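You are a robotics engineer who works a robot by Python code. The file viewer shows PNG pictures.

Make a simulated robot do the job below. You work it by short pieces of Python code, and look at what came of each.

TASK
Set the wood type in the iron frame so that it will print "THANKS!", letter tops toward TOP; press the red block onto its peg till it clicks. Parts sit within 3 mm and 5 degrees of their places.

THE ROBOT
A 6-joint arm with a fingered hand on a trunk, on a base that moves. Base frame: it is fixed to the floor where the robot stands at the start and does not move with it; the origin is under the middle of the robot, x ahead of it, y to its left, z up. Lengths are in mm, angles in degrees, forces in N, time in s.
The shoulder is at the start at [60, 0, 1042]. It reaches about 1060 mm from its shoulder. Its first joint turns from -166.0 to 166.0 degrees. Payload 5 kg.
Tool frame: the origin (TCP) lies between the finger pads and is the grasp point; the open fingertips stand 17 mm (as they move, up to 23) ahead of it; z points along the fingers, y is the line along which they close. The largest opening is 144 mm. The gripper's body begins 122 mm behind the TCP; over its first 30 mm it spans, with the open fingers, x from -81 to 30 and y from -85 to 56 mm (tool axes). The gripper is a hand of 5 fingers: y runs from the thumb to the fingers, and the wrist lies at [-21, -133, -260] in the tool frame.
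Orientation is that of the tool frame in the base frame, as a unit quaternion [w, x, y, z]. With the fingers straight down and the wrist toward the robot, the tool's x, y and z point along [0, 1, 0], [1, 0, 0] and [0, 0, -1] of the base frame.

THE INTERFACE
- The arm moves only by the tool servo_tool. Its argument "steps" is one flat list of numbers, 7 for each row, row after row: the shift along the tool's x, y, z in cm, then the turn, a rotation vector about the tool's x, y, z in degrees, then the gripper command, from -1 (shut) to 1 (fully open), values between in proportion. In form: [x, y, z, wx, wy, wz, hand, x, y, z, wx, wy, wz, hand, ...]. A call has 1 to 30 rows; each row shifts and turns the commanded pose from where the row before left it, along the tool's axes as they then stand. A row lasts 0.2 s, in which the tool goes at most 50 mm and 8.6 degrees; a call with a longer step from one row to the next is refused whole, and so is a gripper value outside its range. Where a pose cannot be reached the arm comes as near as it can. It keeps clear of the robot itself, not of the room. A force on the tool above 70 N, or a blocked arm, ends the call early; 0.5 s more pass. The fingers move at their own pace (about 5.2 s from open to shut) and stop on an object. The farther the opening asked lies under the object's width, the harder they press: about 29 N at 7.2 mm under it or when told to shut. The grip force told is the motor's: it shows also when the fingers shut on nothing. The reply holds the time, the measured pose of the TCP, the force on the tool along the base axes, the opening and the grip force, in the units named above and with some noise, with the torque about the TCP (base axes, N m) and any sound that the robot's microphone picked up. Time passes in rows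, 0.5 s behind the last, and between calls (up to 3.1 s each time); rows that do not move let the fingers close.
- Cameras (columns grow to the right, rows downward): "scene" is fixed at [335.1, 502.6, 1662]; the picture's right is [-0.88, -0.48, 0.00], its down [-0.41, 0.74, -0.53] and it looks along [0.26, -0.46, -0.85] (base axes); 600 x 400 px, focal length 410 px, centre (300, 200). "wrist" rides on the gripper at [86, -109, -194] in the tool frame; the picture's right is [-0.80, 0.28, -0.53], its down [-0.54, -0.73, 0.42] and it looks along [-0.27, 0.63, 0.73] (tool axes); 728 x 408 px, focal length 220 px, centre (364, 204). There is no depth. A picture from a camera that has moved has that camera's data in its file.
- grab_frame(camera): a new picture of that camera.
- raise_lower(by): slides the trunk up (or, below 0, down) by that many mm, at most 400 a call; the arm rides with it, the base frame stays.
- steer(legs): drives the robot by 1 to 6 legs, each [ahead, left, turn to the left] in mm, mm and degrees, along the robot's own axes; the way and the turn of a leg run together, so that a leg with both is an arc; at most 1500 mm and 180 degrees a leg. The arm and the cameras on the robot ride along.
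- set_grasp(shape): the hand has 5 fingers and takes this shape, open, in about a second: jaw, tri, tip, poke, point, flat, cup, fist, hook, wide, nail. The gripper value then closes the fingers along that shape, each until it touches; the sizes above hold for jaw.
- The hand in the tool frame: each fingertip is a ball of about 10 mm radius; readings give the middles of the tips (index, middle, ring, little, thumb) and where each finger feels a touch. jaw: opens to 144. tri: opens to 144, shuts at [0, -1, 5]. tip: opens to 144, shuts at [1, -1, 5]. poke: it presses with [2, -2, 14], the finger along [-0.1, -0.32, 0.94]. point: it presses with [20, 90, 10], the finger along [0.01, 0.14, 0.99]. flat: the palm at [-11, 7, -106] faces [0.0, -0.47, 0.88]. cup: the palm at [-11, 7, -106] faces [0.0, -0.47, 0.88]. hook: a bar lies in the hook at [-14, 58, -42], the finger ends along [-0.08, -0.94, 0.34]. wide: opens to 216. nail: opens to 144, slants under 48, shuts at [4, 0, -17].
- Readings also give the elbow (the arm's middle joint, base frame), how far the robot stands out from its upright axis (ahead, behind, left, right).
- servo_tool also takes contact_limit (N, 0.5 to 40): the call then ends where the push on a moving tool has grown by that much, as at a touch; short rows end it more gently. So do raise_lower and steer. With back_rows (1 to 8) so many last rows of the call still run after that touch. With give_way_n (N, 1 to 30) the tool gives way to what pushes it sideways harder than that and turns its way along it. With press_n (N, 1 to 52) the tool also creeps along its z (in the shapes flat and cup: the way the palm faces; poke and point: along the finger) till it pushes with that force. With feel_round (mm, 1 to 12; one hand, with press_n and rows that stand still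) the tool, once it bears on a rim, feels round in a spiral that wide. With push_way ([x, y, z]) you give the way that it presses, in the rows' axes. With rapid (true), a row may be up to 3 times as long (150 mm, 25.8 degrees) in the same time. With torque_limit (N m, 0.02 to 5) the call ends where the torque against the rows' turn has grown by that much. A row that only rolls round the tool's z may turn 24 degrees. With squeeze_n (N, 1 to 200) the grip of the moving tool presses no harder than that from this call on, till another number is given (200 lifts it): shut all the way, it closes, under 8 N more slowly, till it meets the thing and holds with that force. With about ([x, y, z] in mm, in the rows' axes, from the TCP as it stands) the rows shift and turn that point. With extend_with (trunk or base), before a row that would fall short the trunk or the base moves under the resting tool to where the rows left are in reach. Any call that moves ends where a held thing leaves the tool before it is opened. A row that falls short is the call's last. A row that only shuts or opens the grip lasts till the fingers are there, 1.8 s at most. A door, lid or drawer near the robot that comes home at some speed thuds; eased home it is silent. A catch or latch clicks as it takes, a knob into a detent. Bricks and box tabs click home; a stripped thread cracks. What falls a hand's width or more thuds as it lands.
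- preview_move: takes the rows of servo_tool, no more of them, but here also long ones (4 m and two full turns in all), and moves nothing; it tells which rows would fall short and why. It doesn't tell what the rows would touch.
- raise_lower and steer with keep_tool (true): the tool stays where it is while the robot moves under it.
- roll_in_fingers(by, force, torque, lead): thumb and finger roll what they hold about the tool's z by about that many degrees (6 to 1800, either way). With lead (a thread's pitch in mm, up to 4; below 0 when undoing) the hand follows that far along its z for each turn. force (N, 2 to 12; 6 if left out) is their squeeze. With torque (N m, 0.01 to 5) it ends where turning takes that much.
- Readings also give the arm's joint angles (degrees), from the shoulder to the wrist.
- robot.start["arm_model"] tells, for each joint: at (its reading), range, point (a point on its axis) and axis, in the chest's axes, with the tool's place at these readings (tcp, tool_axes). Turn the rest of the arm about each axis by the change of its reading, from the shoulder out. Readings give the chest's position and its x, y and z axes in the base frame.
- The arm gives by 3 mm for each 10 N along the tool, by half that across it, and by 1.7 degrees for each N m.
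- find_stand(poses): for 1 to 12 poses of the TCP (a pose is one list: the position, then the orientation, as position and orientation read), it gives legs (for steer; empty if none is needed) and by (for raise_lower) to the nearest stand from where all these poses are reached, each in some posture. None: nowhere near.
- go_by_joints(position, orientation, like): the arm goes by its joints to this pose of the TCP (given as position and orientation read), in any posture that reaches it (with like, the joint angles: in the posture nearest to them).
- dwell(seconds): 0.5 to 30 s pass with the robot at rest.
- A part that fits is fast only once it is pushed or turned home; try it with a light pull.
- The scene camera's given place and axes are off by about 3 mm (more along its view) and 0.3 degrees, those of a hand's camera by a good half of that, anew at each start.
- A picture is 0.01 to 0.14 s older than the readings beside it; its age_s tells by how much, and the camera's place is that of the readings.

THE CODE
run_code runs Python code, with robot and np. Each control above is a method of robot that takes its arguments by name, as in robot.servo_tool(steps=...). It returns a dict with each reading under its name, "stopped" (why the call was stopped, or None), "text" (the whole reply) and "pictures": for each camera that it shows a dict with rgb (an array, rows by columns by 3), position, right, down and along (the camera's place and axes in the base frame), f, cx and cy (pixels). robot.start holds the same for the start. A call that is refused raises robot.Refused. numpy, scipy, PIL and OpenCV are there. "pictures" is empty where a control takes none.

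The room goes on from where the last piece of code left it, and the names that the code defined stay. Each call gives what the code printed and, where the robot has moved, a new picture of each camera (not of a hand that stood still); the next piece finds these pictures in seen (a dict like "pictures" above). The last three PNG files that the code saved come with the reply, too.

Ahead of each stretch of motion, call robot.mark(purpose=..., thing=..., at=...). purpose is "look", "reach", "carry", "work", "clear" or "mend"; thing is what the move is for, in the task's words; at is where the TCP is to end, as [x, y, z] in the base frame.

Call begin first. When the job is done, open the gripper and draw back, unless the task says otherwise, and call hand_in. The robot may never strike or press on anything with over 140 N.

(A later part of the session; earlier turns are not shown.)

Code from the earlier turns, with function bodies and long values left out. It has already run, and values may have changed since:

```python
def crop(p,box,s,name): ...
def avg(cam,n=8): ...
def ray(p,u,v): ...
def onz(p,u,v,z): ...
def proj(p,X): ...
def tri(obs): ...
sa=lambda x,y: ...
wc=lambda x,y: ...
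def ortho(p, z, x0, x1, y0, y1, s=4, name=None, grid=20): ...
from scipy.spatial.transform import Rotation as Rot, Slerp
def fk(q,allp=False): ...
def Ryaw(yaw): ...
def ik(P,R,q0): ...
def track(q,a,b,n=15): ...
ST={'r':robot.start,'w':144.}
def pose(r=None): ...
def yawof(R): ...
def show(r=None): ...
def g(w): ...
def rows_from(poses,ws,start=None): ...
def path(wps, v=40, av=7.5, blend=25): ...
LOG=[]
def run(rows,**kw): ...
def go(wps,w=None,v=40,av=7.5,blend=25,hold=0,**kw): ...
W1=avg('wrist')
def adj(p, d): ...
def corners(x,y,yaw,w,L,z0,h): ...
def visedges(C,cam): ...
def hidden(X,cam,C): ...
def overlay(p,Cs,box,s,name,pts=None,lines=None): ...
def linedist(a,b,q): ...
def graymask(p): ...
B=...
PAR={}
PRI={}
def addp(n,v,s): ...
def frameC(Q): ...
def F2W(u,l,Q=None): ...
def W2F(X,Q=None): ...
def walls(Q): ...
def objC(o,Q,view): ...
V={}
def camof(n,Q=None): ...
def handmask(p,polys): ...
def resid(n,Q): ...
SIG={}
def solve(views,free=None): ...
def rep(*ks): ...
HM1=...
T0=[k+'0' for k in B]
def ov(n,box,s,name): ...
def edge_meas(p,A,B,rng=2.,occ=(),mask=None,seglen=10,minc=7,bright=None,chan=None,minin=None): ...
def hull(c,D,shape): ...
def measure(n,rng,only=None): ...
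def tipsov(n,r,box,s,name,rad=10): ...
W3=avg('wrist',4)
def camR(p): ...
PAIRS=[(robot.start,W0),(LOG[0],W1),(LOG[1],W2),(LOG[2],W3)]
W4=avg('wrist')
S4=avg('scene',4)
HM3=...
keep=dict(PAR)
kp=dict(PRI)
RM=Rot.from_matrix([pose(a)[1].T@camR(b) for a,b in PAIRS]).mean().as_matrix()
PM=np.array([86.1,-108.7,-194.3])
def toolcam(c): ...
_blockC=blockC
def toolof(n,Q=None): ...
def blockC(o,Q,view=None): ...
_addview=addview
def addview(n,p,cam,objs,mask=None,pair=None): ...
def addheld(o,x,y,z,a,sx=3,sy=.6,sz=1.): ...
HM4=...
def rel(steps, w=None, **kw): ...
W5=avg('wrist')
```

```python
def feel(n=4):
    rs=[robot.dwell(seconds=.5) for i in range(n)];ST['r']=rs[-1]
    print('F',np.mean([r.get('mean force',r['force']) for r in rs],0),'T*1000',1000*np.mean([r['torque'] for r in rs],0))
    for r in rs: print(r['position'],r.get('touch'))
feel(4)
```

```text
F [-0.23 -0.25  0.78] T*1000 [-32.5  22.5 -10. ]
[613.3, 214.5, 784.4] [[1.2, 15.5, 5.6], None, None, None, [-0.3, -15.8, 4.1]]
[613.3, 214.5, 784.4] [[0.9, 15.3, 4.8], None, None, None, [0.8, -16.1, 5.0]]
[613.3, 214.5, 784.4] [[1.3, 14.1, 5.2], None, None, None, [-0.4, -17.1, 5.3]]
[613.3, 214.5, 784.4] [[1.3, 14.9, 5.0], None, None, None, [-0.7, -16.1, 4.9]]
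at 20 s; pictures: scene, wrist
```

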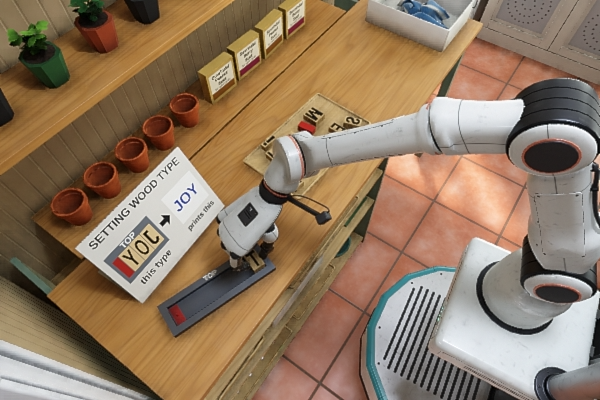

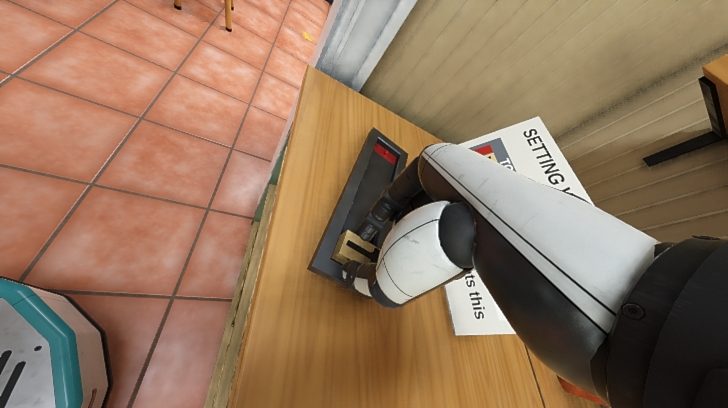

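```python
r=rel([(0,-.7,0,0)]*3+[(0,0,0,0)]*3,contact_limit=3)
def snap(n,objs,mask,free=None,rngs=(1.5,1.),N=6):
    W=avg('wrist',N);addview(n,W,'wrist',objs,mask)
    for rng in rngs:
        measure(n,rng);solve([n],[n+'_%d'%i for i in range(6)]+(free or []))
    return W
W6=snap('w6',['Th','Fo','Fi'],HM4)
print(W2F(blockC('Th',PAR,'w6')));print(toolof('w6')[0])
crop(W6,(315,215,395,290),12,'b.png')
```

```text
P [611.5 213.9 782.7] yaw 63.87 zax [-0.17  0.28] F [0.8, -0.2, -0.1] T [-0.01, 0.0, 0.01] w 28.5 gf 9.7 stop None
   tips [0.8, 21.7, 4.7] [-1.3, -23.0, 4.1] q [-9.2, 21.4, 0.0, 105.3, 36.3, 47.8, -101.5] {'mean force': [0.74, 0.13, 0.27], 'touch': [[0.4, 15.5, 4.7], None, None, None, [0.2, -14.2, 4.6]], "joints allow a turn about the tool's z of": [30.0, -70.0]}
[[  24.33  -85.71  780.91]
 [  24.4  -115.13  781.42]
 [ -23.86 -115.23  782.15]
 [ -23.93  -85.81  781.64]
 [  24.05  -86.03  762.05]
 [  24.12 -115.45  762.56]
 [ -24.14 -115.56  763.29]
 [ -24.21  -86.14  762.78]]
[611.58 213.94 783.52]
at 22 s; pictures: scene, wrist, b.png
```

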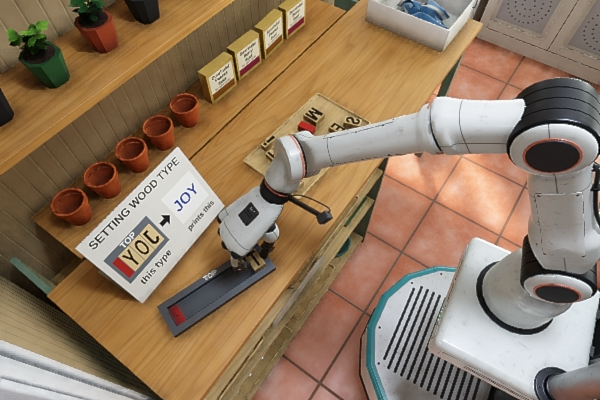

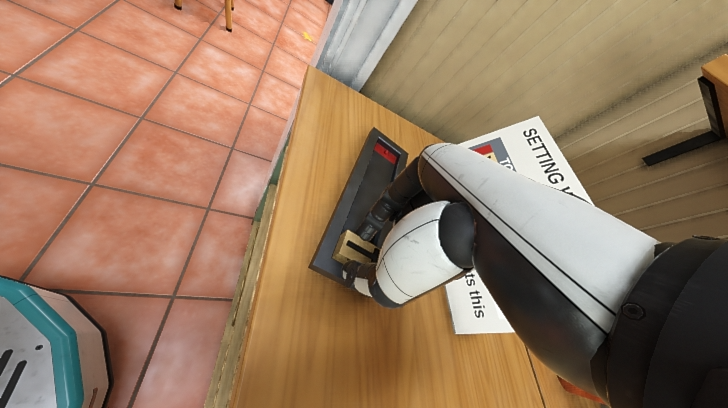

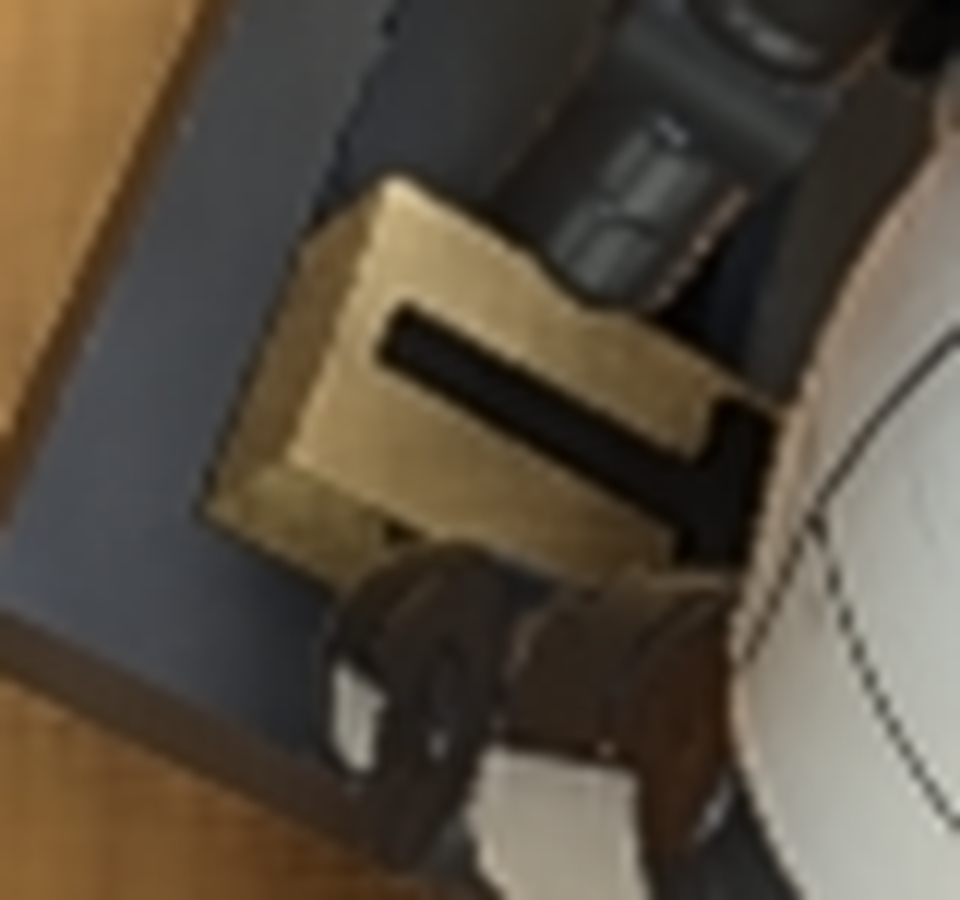

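```python
r=rel([(0,0,-1,0)]*7,contact_limit=4)
W7=snap('w7',['Th','Fo','Fi'],HM4)
print(W2F(blockC('Th',PAR,'w7')));print(toolof('w7')[0])
crop(W7,(315,215,395,290),12,'b.png')
```

```text
P [611.4 213.9 782.6] yaw 63.87 zax [-0.2   0.16] F [-0.2, -0.4, 1.0] T [-0.04, 0.04, 0.01] w 29.0 gf 9.7 stop stopped in row 4: the force on the tool changed by as much as was asked; the commanded pose now lies on the row's line, as far along as the tool got
   tips [0.8, 21.7, 4.7] [-1.3, -23.0, 4.1] q [-9.2, 21.4, 0.0, 105.3, 36.2, 47.8, -101.4] {'touch': [[1.3, 15.1, 3.9], None, None, None, [-0.3, -16.3, 5.4]], "joints allow a turn about the tool's z of": [30.0, -70.0], 'stopped in row 4': "the force on the tool changed by as much as was asked; the commanded pose now lies on the row's line, as far along as the tool got"}
[[  24.29  -85.73  780.75]
 [  24.35 -115.15  781.29]
 [ -23.9  -115.24  782.03]
 [ -23.97  -85.82  781.49]
 [  24.    -86.07  761.9 ]
 [  24.07 -115.49  762.43]
 [ -24.19 -115.58  763.17]
 [ -24.26  -86.16  762.63]]
[611.54 213.95 783.38]
at 23 s; pictures: scene, wrist, b.png
```

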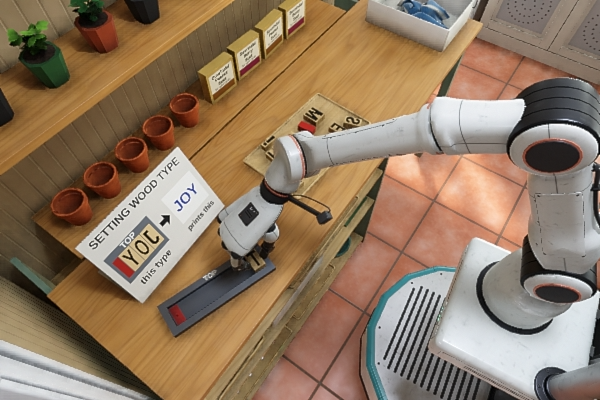

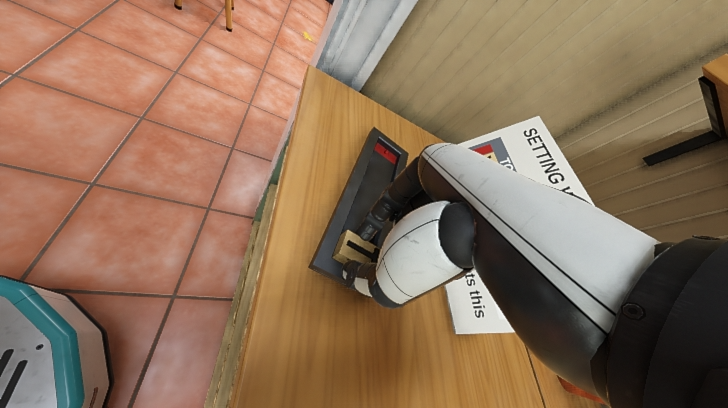

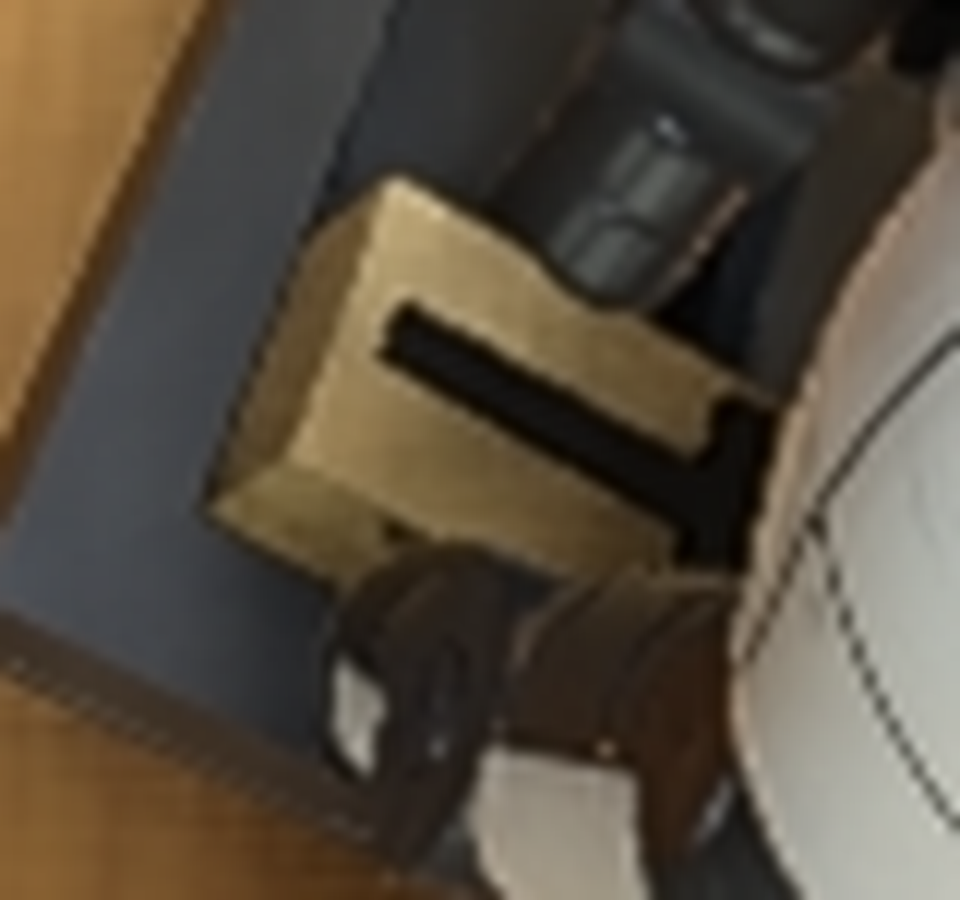

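```python
robot.mark(purpose='clear',thing='wood type T',at=[611.5,214,800])
r=rel([(0,0,.7,0),(0,0,0,0,42),(0,0,0,0,42),(0,0,6,0),(0,0,10,0)])
def addplaced(o,l,u=0,a=0):
    x,y=F2W(u,l)
    for k,v in zip('xya',(x,y,PAR['Fa']+a)): addp(o+k,v,3)
    return [o+k for k in 'xya']
def prep(*os):
    for o in os:
        u,l=W2F([PAR[o+'x'],PAR[o+'y']]);w=PAR[o[0]+'w'];print(o,'u %.2f l %.2f [%.2f %.2f] a %.2f'%(u,l,l-w/2,l+w/2,PAR[o+'a']-PAR['Fa']))
fr=addplaced('T1',-100.6)
W8=snap('w8',['T1','Fo','Fi'],HM1,fr);prep('T1')
S8=avg('scene')
ov('w8',(305,205,405,305),9,'a.png');crop(W8,(305,205,405,305),9,'b.png');crop(S8,(215,225,295,295),10,'c.png')
```

```text
P [610.7 213.9 800.4] yaw 63.87 zax [-0.17  0.28] F [-0.2, -0.4, 0.3] T [-0.03, -0.02, -0.05] w 40.8 gf 0.2 stop None
   tips [-0.1, 30.4, 6.1] [0.2, -31.8, 4.1] q [-9.2, 19.9, 0.0, 104.7, 34.2, 49.3, -99.7] {"joints allow a turn about the tool's z of": [30.0, -70.0]}
T1 u 0.81 l -100.19 [-114.91 -85.48] a 0.11
at 25 s; pictures: scene, wrist, a.png, b.png, c.png
```

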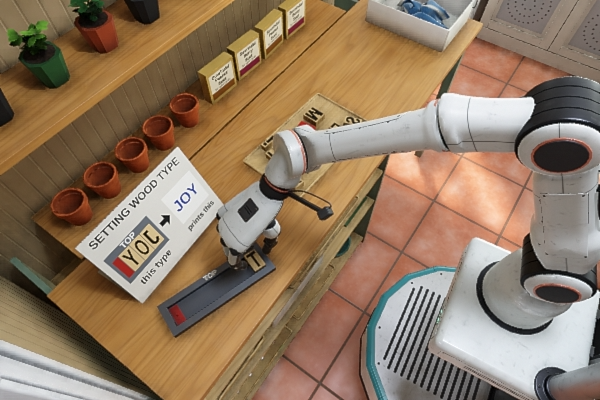

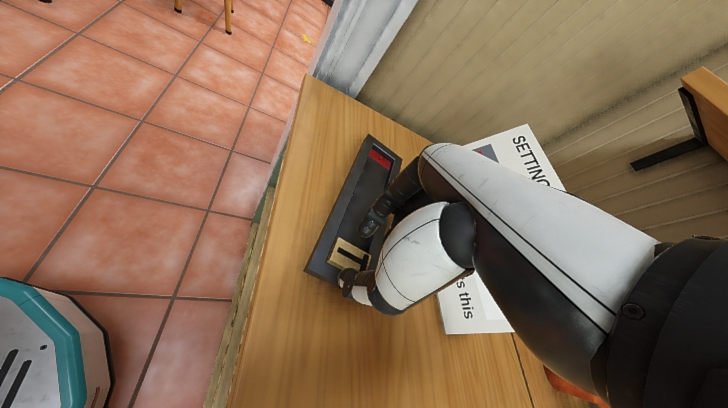

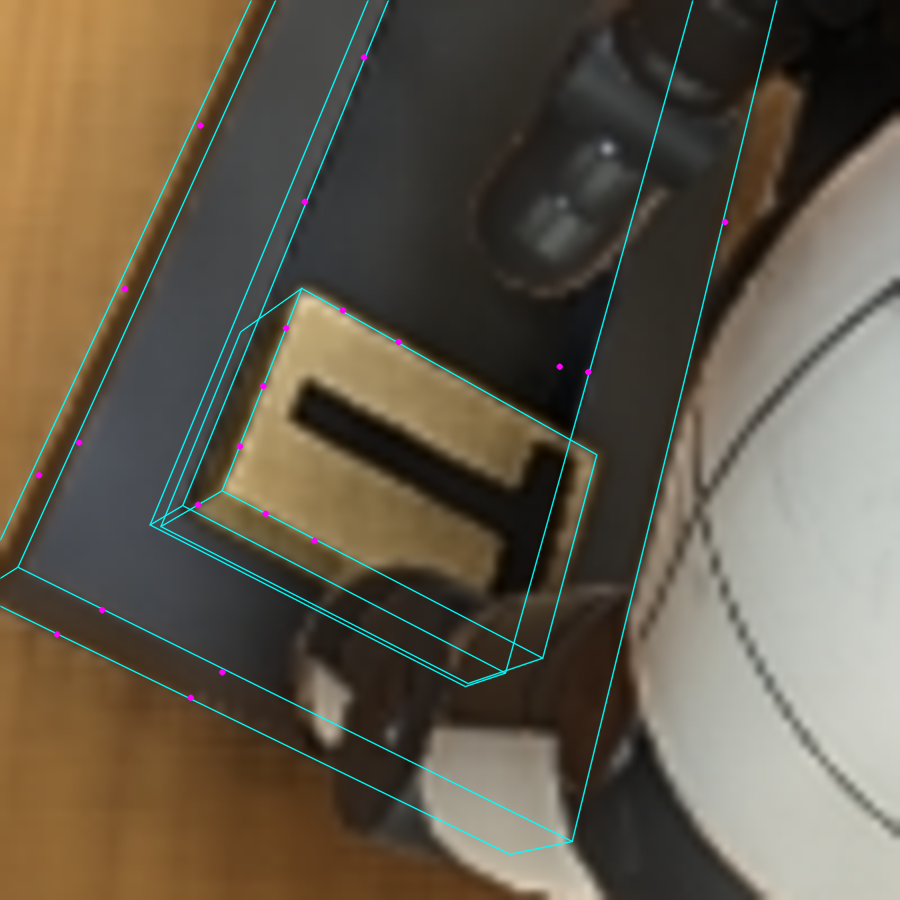

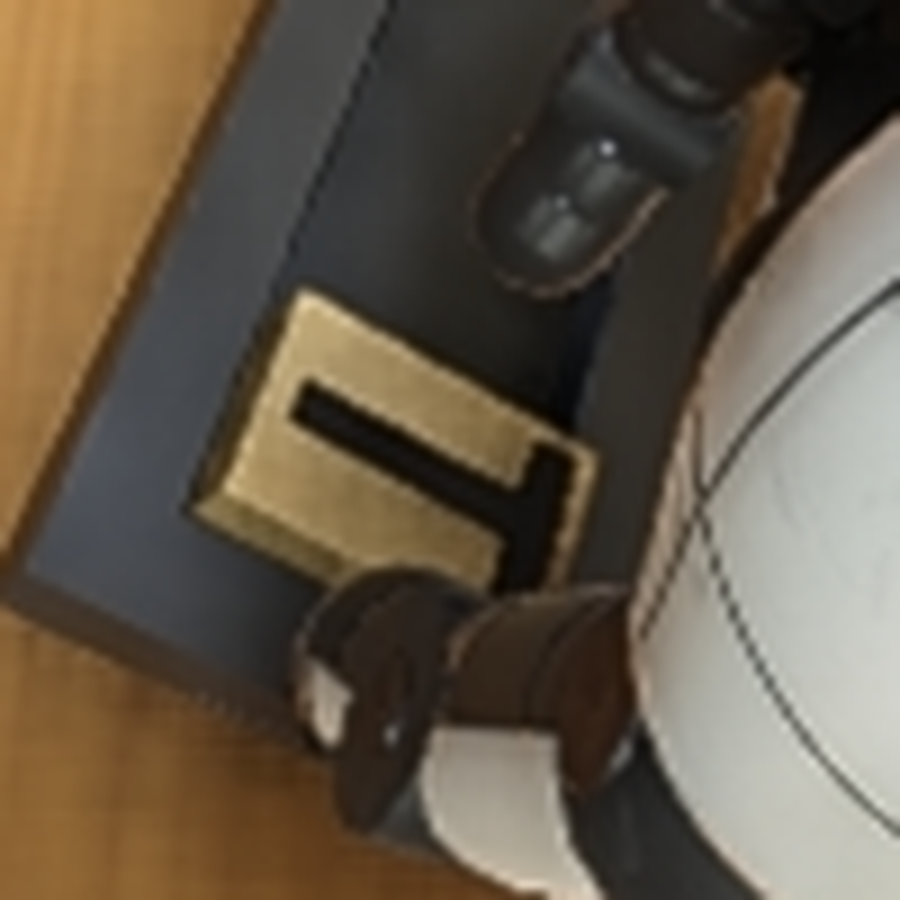

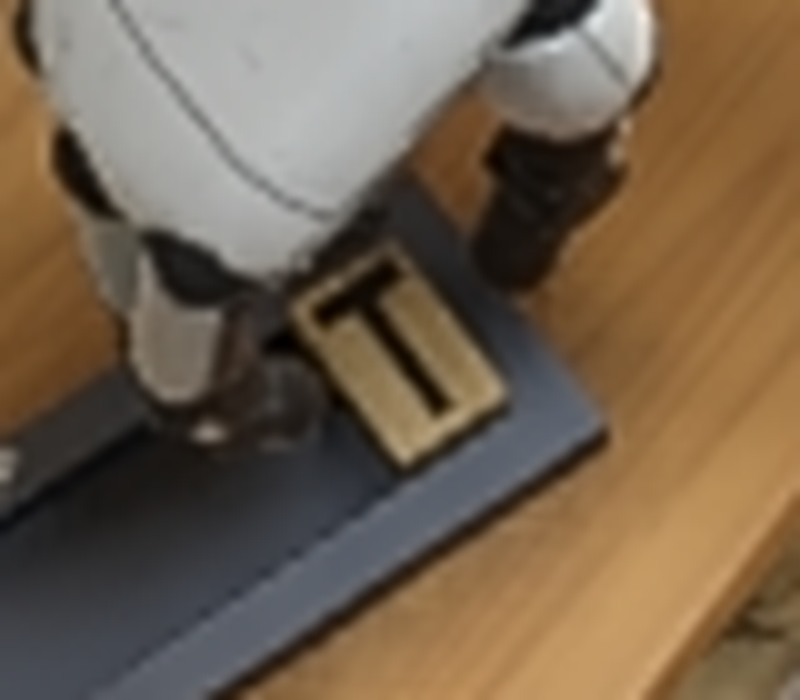

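```python
def trayblock(k):
    C=blockC(k+'0',PAR);d=C[0]-C[3];return C.mean(0)[:2],np.degrees(np.arctan2(d[1],d[0]))
p,a=trayblock('H');print(p,a)
robot.mark(purpose='reach',thing='wood type H',at=[*p.round(1).tolist(),779])
P,R=pose()
r=go([[P[0],P[1],825,64],[*p,825,a+90],[*p,806,a+90]],w=43,v=36,blend=18)
T0=[k+'0' for k in B if k!='T']
W9=snap('w9',T0+['T1','Fo','Fi'],HM1,[k+c for k in T0 for c in 'xya'])
PAR['Lw']=24
for rng in (1.5,1):
    for n in ('s0','w0','w1','w2','w3','w9'): measure(n,rng)
    solve(['s0','w0','w1','w2','w3','w4','w8','w9'])
rep(*B,'h','z','F','wrist','ep');print(toolof('w9')[0],trayblock('H'))
ov('w9',(240,190,420,350),6,'a.png');crop(W9,(240,190,420,350),6,'b.png')
```

```text
[727.33 -75.97] -17.46378252365538
P [729.2 -78.1 806.6] yaw 72.17 zax [0.15 0.21] F [-0.5, 0.3, 0.7] T [0.02, -0.01, 0.0] w 45.6 gf 0.1 stop None
   tips [-0.1, 31.8, 5.3] [0.5, -32.3, 4.6] q [18.1, 45.2, 0.0, 64.0, 12.4, 89.2, -128.4] {"joints allow a turn about the tool's z of": [70.0, -30.0]}
T0x=659.53(0.78)  T0y=-314.86(0.75)  T0a=-19.43(0.49)  Tw=29.49(0.14)  Thx=-1.90(0.80)  Thy=0.35(0.52)  Thz=11.35(0.86)  Tha=-88.01(0.64)  Thrx=1.20(0.98)  Thry=0.38(0.72)  T1x=613.39(0.80)  T1y=212.98(0.80)  T1a=-24.51(0.77)
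S0x=595.21(0.76)  S0y=-292.31(0.72)  S0a=10.33(0.22)  Sw=27.26(0.12)
E0x=620.11(0.76)  E0y=-246.17(0.71)  E0a=-10.19(0.40)  Ew=25.27(0.19)
M0x=704.62(0.81)  M0y=-261.55(0.87)  M0a=-9.92(0.84)  Mw=40.62(0.96)
R0x=701.89(0.78)  R0y=-210.67(0.73)  R0a=-2.04(0.33)  Rw=21.62(0.22)  Rh=18.84(0.20)  RL=47.42(0.27)
N0x=638.59(0.74)  N0y=-172.96(0.71)  N0a=-58.16(0.19)  Nw=35.23(0.23)
A0x=709.84(0.76)  A0y=-152.37(0.72)  A0a=-6.49(0.24)  Aw=37.19(0.14)
L0x=646.85(0.76)  L0y=-96.41(0.72)  L0a=-10.03(0.40)  Lw=16.51(0.26)  L=48.20(0.11)
K0x=644.91(0.76)  K0y=-31.21(0.85)  K0a=-16.13(0.39)  Kw=31.39(1.10)
H0x=726.44(0.79)  H0y=-79.77(0.83)  H0a=-16.92(0.65)  Hw=32.78(0.88)
!0x=769.71(1.16)  !0y=-113.50(1.29)  !0a=-98.92(4.18)  !w=18.30(2.00)
h=19.01(0.13)
z0=757.43(0.60)  zt=750.43(0.76)
Fx=654.60(0.88)  Fy=304.43(0.88)  Fa=-24.47(0.10)  Fl=229.69(0.74)  Fw=48.99(0.21)  Ft=16.03(0.15)  Fz=765.68(0.72)  Fd=9.64(0.27)
wrist0=-0.82(0.70)  wrist1=-0.10(0.67)  wrist2=-2.61(0.80)  wrist3=-0.01(0.07)  wrist4=-0.12(0.07)  wrist5=0.00(0.07)
ep1x=1.11(0.43)  ep1y=3.84(0.44)  ep1a=0.15(0.07)
[728.07 -77.01 805.72] (array([727.29, -75.81]), np.float64(-16.77329444277673))
at 29 s; pictures: scene, wrist, a.png, b.png
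```

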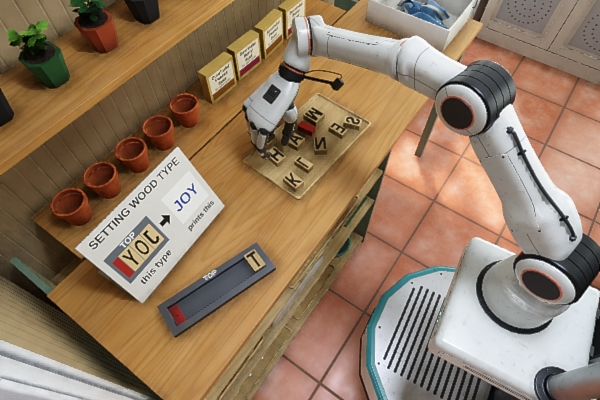

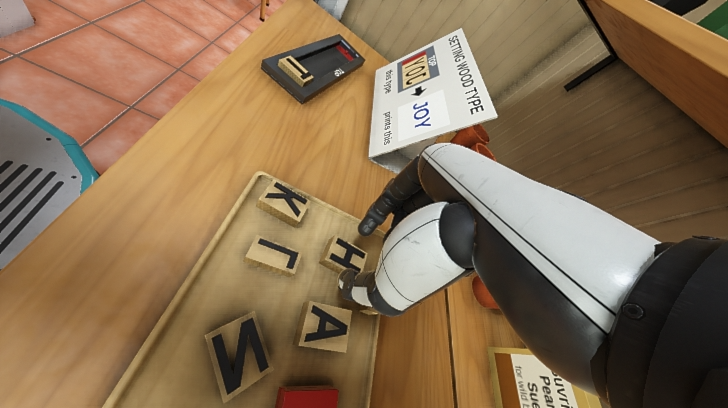

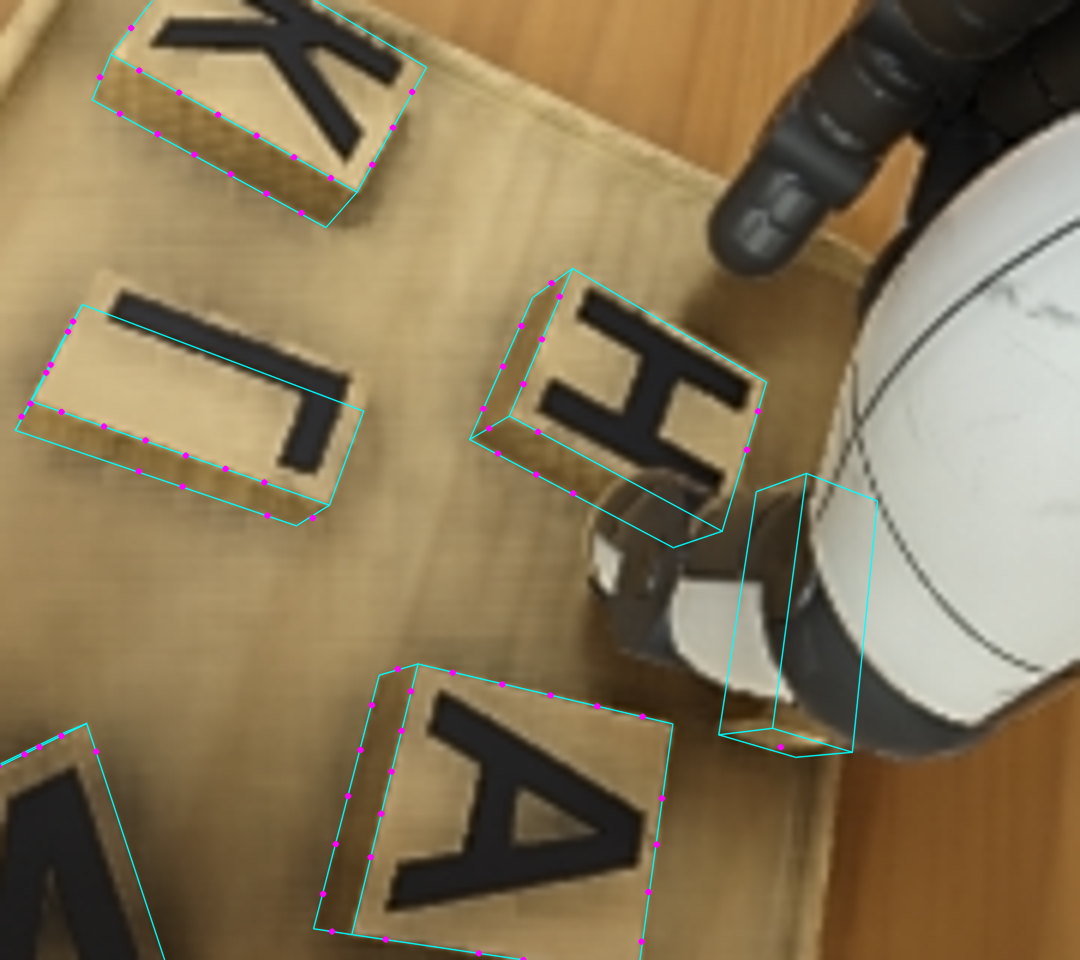

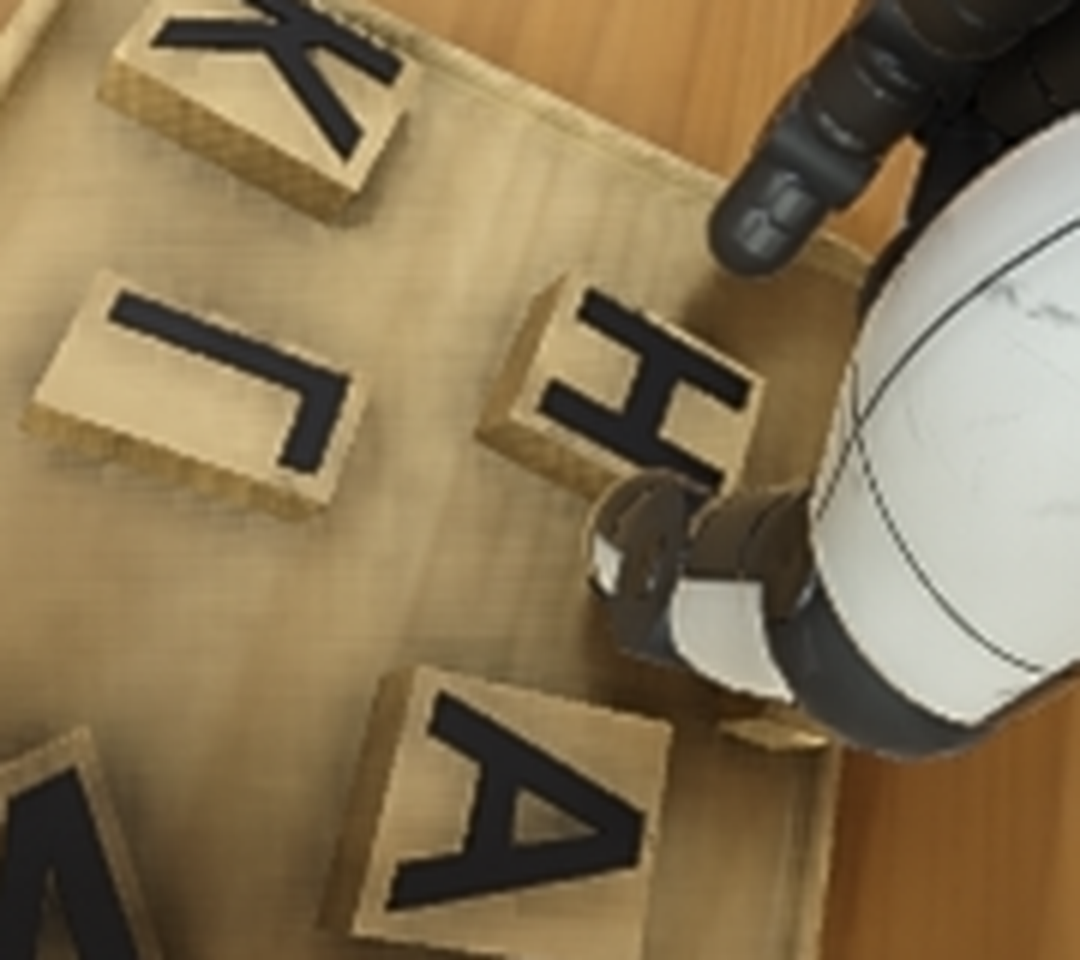

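```python
def pick(k,n,dyaw=0,z=778.5,sq=10,wshut=15,off=(0,0)):
    P,R=toolof(n);p,a=trayblock(k);Rt=Ryaw(a+dyaw);p=p+(Rt@[off[0],off[1],0])[:2]
    zs=np.linspace(P[2],z,int(np.ceil((P[2]-z)/5))+1)[1:]
    r=run(rows_from([(np.r_[p,zz],Rt) for zz in zs],[ST['w']]*len(zs),(P,R)),contact_limit=4)
    if r['stopped']: return False
    ST['w']=wshut;r=run([[0,0,0,0,0,0,g(wshut)]]*2,squeeze_n=sq)
    t=r.get('touch');return bool(t and t[0] and t[4])
ok=pick('H','w9',90,778.3)
if ok:
    Wg=avg('wrist',3);crop(Wg,(305,205,405,305),9,'c.png')
    p=F2W(0,-85.5+29+16.4)
    robot.mark(purpose='carry',thing='wood type H',at=[*p.round(1).tolist(),777])
    P,R=pose()
    r=go([[P[0],P[1],825,73],[*p,825,65.5],[*p,794,65.5]],v=36,blend=18)
    addheld('Hh',0,0,11.4,-90,sx=1.2)
    hf=lambda o:[o+c for c in ('x','y','z','a','rx','ry')]
    W10=snap('w10',['Hh','T1','Fo','Fi'],HM4,hf('Hh'),(2,1.5,1))
    rep('Hh');print(W2F(blockC('Hh',PAR,'w10')));print(toolof('w10')[0])
    ov('w10',(270,190,420,350),6,'a.png');crop(W10,(270,190,420,350),6,'b.png')
```

```text
P [726.8 -75.1 777.6] yaw 73.20 zax [0.02 0.11] F [-0.5, 0.2, 0.4] T [0.03, -0.03, 0.01] w 45.6 gf 0.0 stop None
   tips [-0.1, 31.8, 5.3] [0.5, -32.3, 4.6] q [18.0, 46.8, 0.0, 65.2, 13.6, 87.1, -130.1] {"joints allow a turn about the tool's z of": [70.0, -30.0]}
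P [726.8 -75.2 778. ] yaw 73.20 zax [0.02 0.11] F [0.5, -0.2, -0.2] T [-0.01, 0.05, 0.0] w 31.8 gf 10.0 stop None
   tips [-0.6, 23.6, 5.6] [-0.2, -24.3, 4.4] q [18.0, 46.8, 0.0, 65.2, 13.6, 87.1, -130.1] {'mean force': [-0.05, -0.06, 0.13], 'touch': [[0.1, 17.8, 5.1], None, None, None, [0.4, -16.0, 3.6]], "joints allow a turn about the tool's z of": [70.0, -30.0]}
P [707.6   2.3 824.7] yaw 71.36 zax [ 0.06 -0.36] F [0.9, -0.6, 0.3] T [-0.02, 0.0, 0.01] w 17.8 gf 0.0 stop stopped in row 5: the held thing left the tool; the commanded pose is now the measured one
   tips [0.5, 19.0, 4.8] [-0.6, -19.5, 3.8] q [11.8, 36.2, 0.0, 75.8, 16.7, 80.7, -121.6] {"joints allow a turn about the tool's z of": [60.0, -40.0], 'stopped in row 5': 'the held thing left the tool; the commanded pose is now the measured one'}
Hhx=1.53(0.67)  Hhy=0.00(0.60)  Hhz=11.70(0.98)  Hha=-90.10(2.76)  Hhrx=-0.03(2.98)  Hhry=0.69(3.97)
[[ 194.05 -235.66  823.05]
 [ 197.27 -268.28  823.2 ]
 [ 149.31 -273.02  823.59]
 [ 146.09 -240.4   823.44]
 [ 193.9  -235.76  804.04]
 [ 197.12 -268.38  804.19]
 [ 149.16 -273.12  804.58]
 [ 145.94 -240.5   804.43]]
[706.82   1.38 825.52]
at 33 s; pictures: scene, wrist, c.png, a.png, b.png
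```

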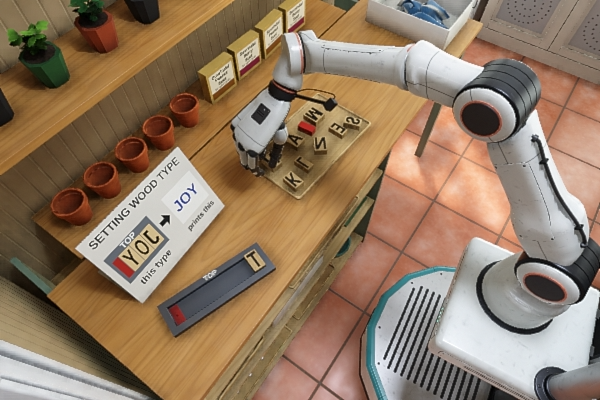

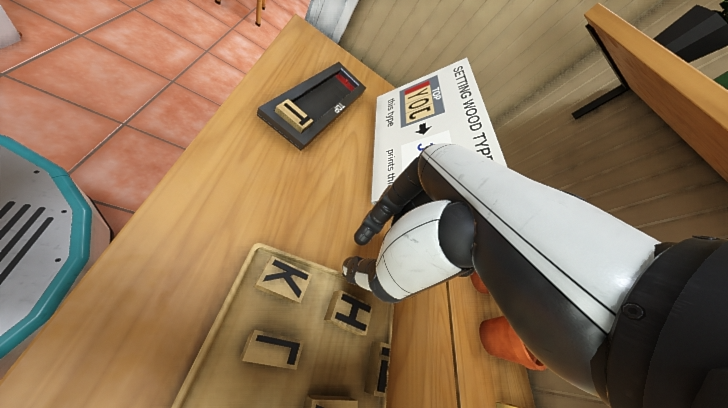

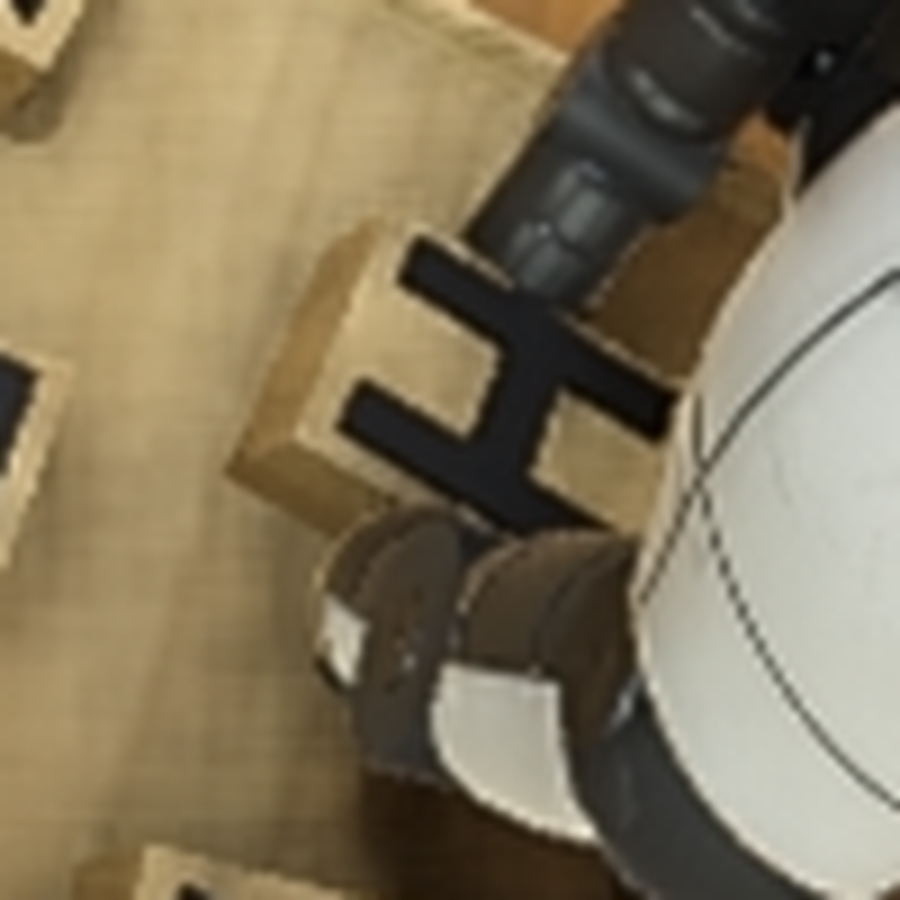

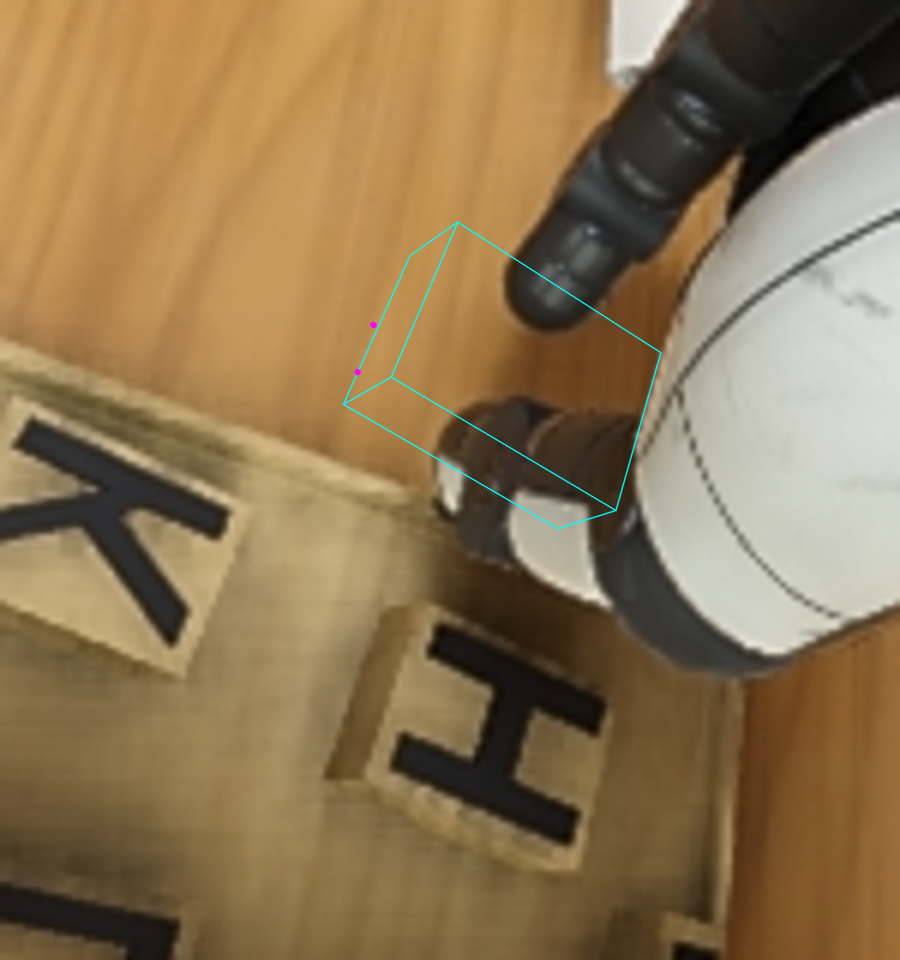

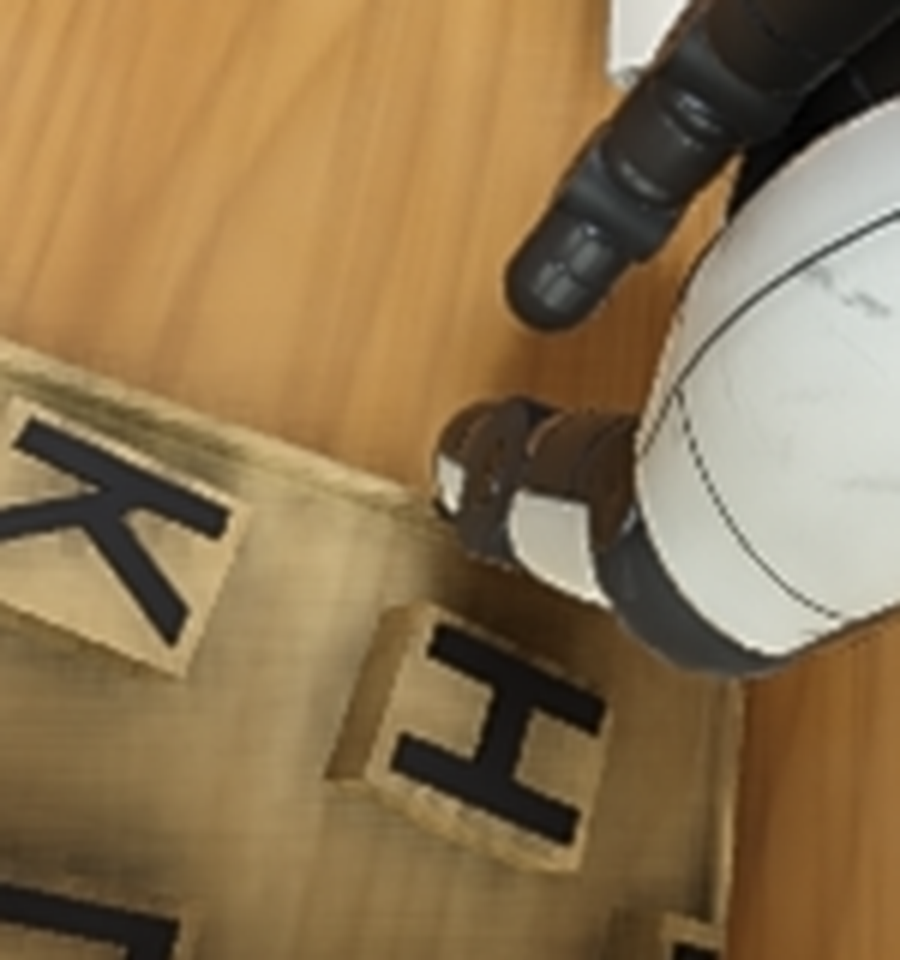

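```python
del V['w10']
addview('wg',Wg,'wrist',['Hh','K0','A0','N0'],HM4);addheld('Hh',0,0,11.4,-90,sx=1.2)
for rng in (2,1.5,1): measure('wg',rng);solve(['wg'],['wg_%d'%i for i in range(6)]+hf('Hh'))
rep('Hh');print(blockC('Hh',PAR,'wg'),toolof('wg')[0],toolof('w3')[0],toolof('w2')[0])
addview('w10',W10,'wrist',['H0','K0','A0','!0','T1','Fo','Fi'],HM4)
c=camof('w10');q=[onz(c,270+x/6,190+y/6,776.4) for x,y in [(432,603),(365,772),(580,872),(615,692)]];print(np.array(q))
for n in V:
    if n!='w10' and 'H0' in V[n]['objs']: V[n]['objs'].remove('H0');V[n]['obs']=[x for x in V[n]['obs'] if x[0]!='H0']
m=np.mean(q,0);addp('H0x',m[0]-.8,5);addp('H0y',m[1]-4,5);addp('H0a',np.degrees(np.arctan2(*(q[2]-q[1])[1::-1])),5)
for rng in (2,1.5,1): measure('w10',rng);solve(['w10'],['w10_%d'%i for i in range(6)]+['H0x','H0y','H0a','Hw','Kw','K0y','!0x','!0y','!0a','!w'])
rep('H0','Hw','K','!');print(trayblock('H'),toolof('w10')[0])
ov('w10',(240,240,420,408),6,'a.png');ov('wg',(315,215,395,290),12,'b.png');crop(W3,(315,215,395,290),12,'c.png')
```

```text
Hhx=-0.96(0.26)  Hhy=0.41(0.38)  Hhz=10.61(0.79)  Hha=-90.15(0.54)  Hhrx=-0.96(0.88)  Hhry=-0.06(0.62)
[[755.36 -66.91 777.07]
 [745.77 -98.25 776.49]
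 [699.68 -84.15 776.4 ]
 [709.27 -52.81 776.99]
 [755.48 -66.59 758.06]
 [745.9  -97.94 757.48]
 [699.81 -83.84 757.4 ]
 [709.4  -52.5  757.98]] [726.54 -75.49 777.84] [ 658.39 -314.55  778.5 ] [ 657.49 -315.91  777.13]
[[711.98 -32.51 776.4 ]
 [700.71 -62.25 776.4 ]
 [747.03 -77.27 776.4 ]
 [755.14 -45.49 776.4 ]]
H0x=727.03(0.22)  H0y=-58.28(0.37)  H0a=-16.78(0.51)
Hw=32.96(0.72)
K0x=644.91(0.76)  K0y=-31.15(0.16)  K0a=-16.13(0.39)  Kw=31.16(0.18)
!0x=767.65(2.39)  !0y=-112.37(0.54)  !0a=-102.30(0.63)  !w=15.45(4.85)
(array([727.83, -54.32]), np.float64(-16.635257655259768)) [706.88   1.59 825.39]
at 33 s; pictures: a.png, b.png, c.png
```

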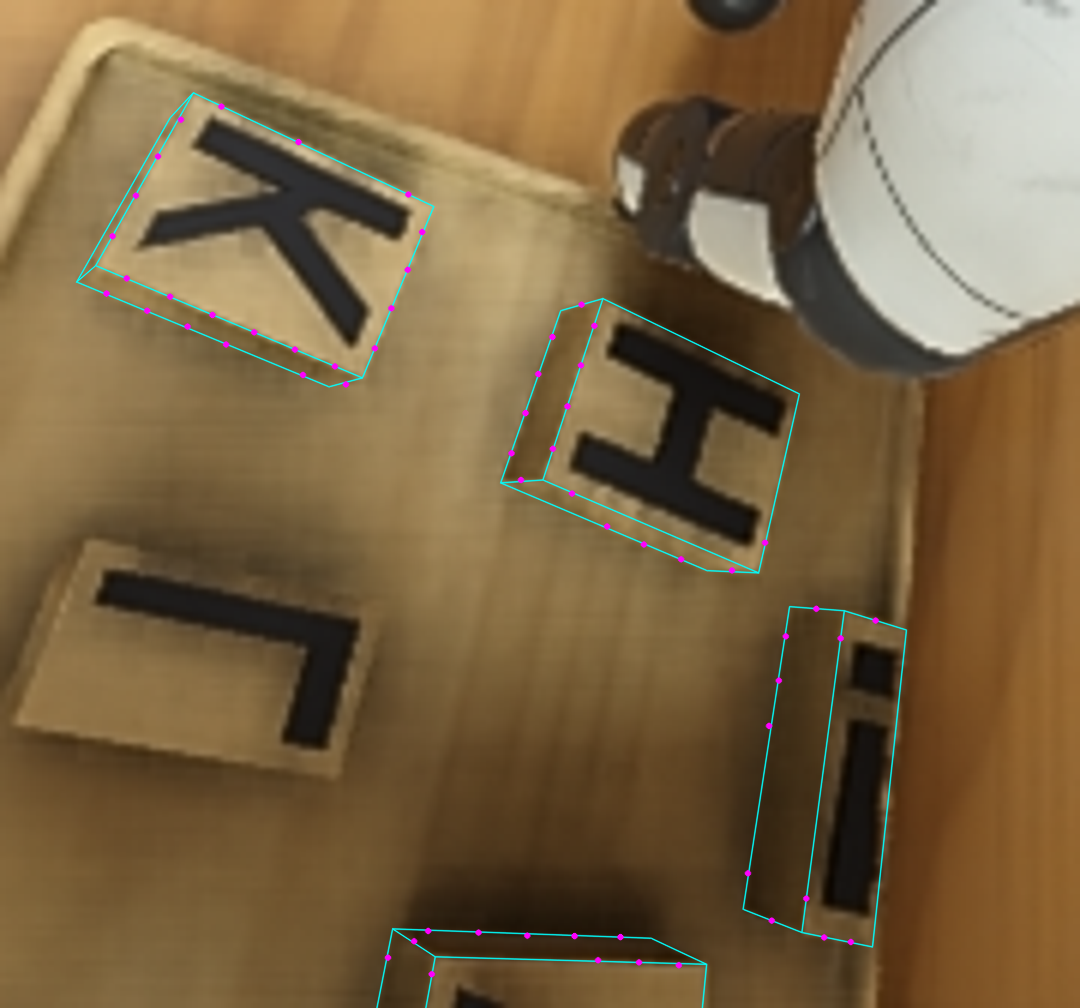

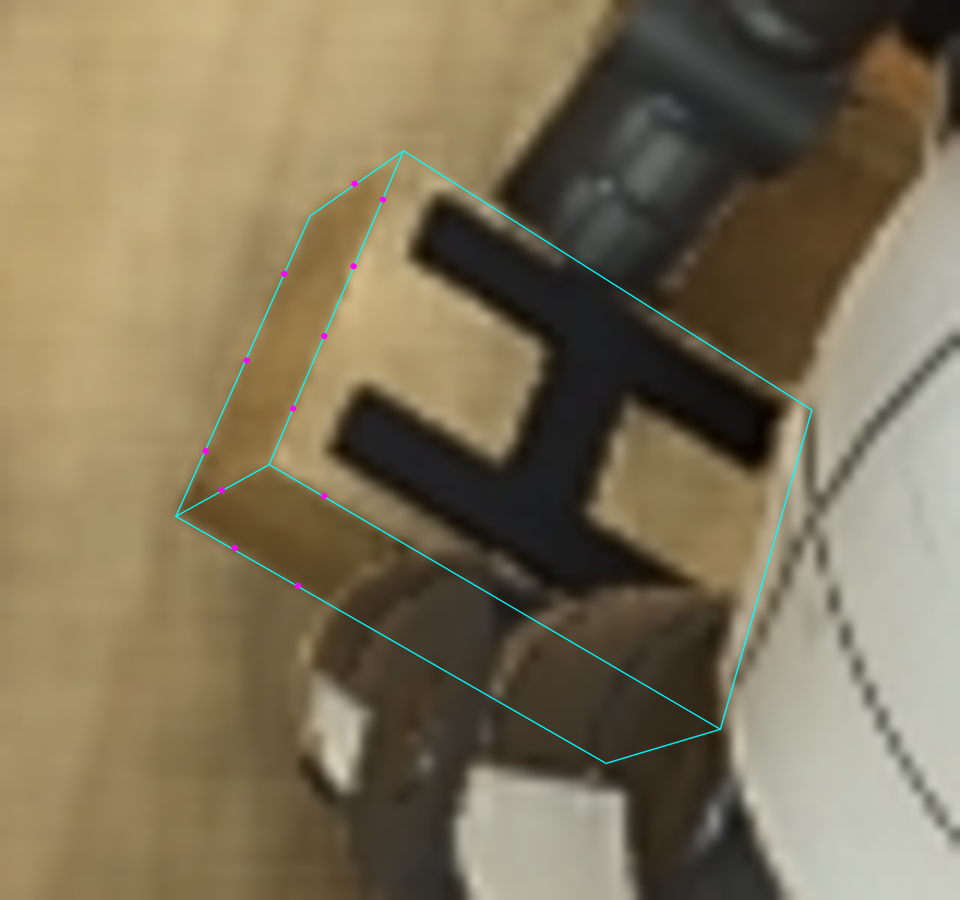

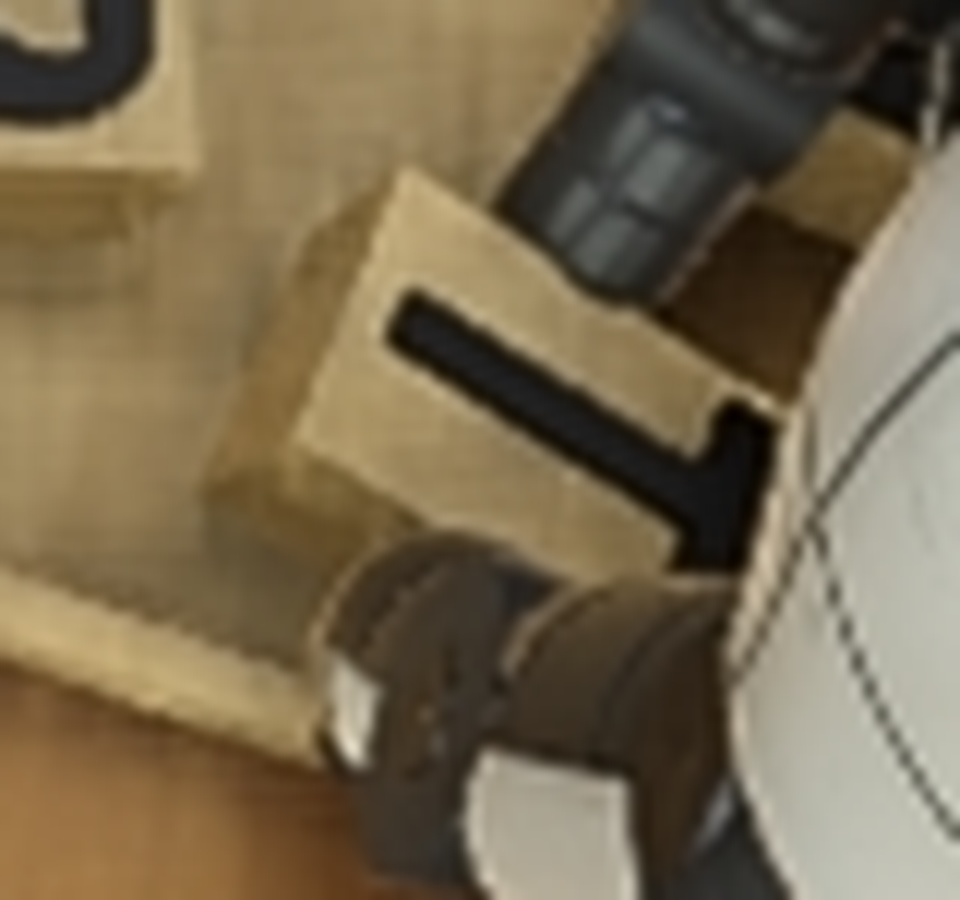

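```python
p,a=trayblock('H')
robot.mark(purpose='mend',thing='wood type H',at=[*p.round(1).tolist(),776])
r=go([[*p,803,a]],w=58,v=36,av=8)
def tipmask(r=None):
    # hand silhouette for an opening of 48 to 60 mm
    return handmask(W1,[[(360,222),(362,232),(372,235),(394,210),(394,222),(375,262),(372,274),(345,272),(333,282),(334,305),(385,322),(728,408),(728,230),(440,140),(415,153),(385,186)]])
HM=tipmask()
T0=[k+'0' for k in B if k not in 'TL']
W11=snap('w11',T0+['T1','Fo','Fi'],HM,['H0x','H0y','H0a','Hw'])
rep('H0','Hw');print(trayblock('H'),toolof('w11')[0])
ov('w11',(270,190,420,350),6,'a.png');ov('w11',(0,0,364,408),2.5,'b.png')
```

```text
P [726.6 -55.5 802. ] yaw -16.99 zax [-0.04  0.25] F [0.1, 0.4, -0.3] T [-0.02, 0.01, 0.0] w 58.3 gf 0.2 stop None
   tips [0.3, 39.1, 5.7] [0.1, -42.3, 4.5] q [4.1, 21.9, 0.0, 101.3, -26.9, 25.0, 23.4] {"joints allow a turn about the tool's z of": [120.0, 0.0]}
H0x=726.57(0.28)  H0y=-58.87(0.51)  H0a=-17.00(0.83)
Hw=34.48(1.01)
(array([727.37, -54.9 ]), np.float64(-16.849261197776276)) [725.7  -55.58 803.06]
at 36 s; pictures: scene, wrist, a.png, b.png
```

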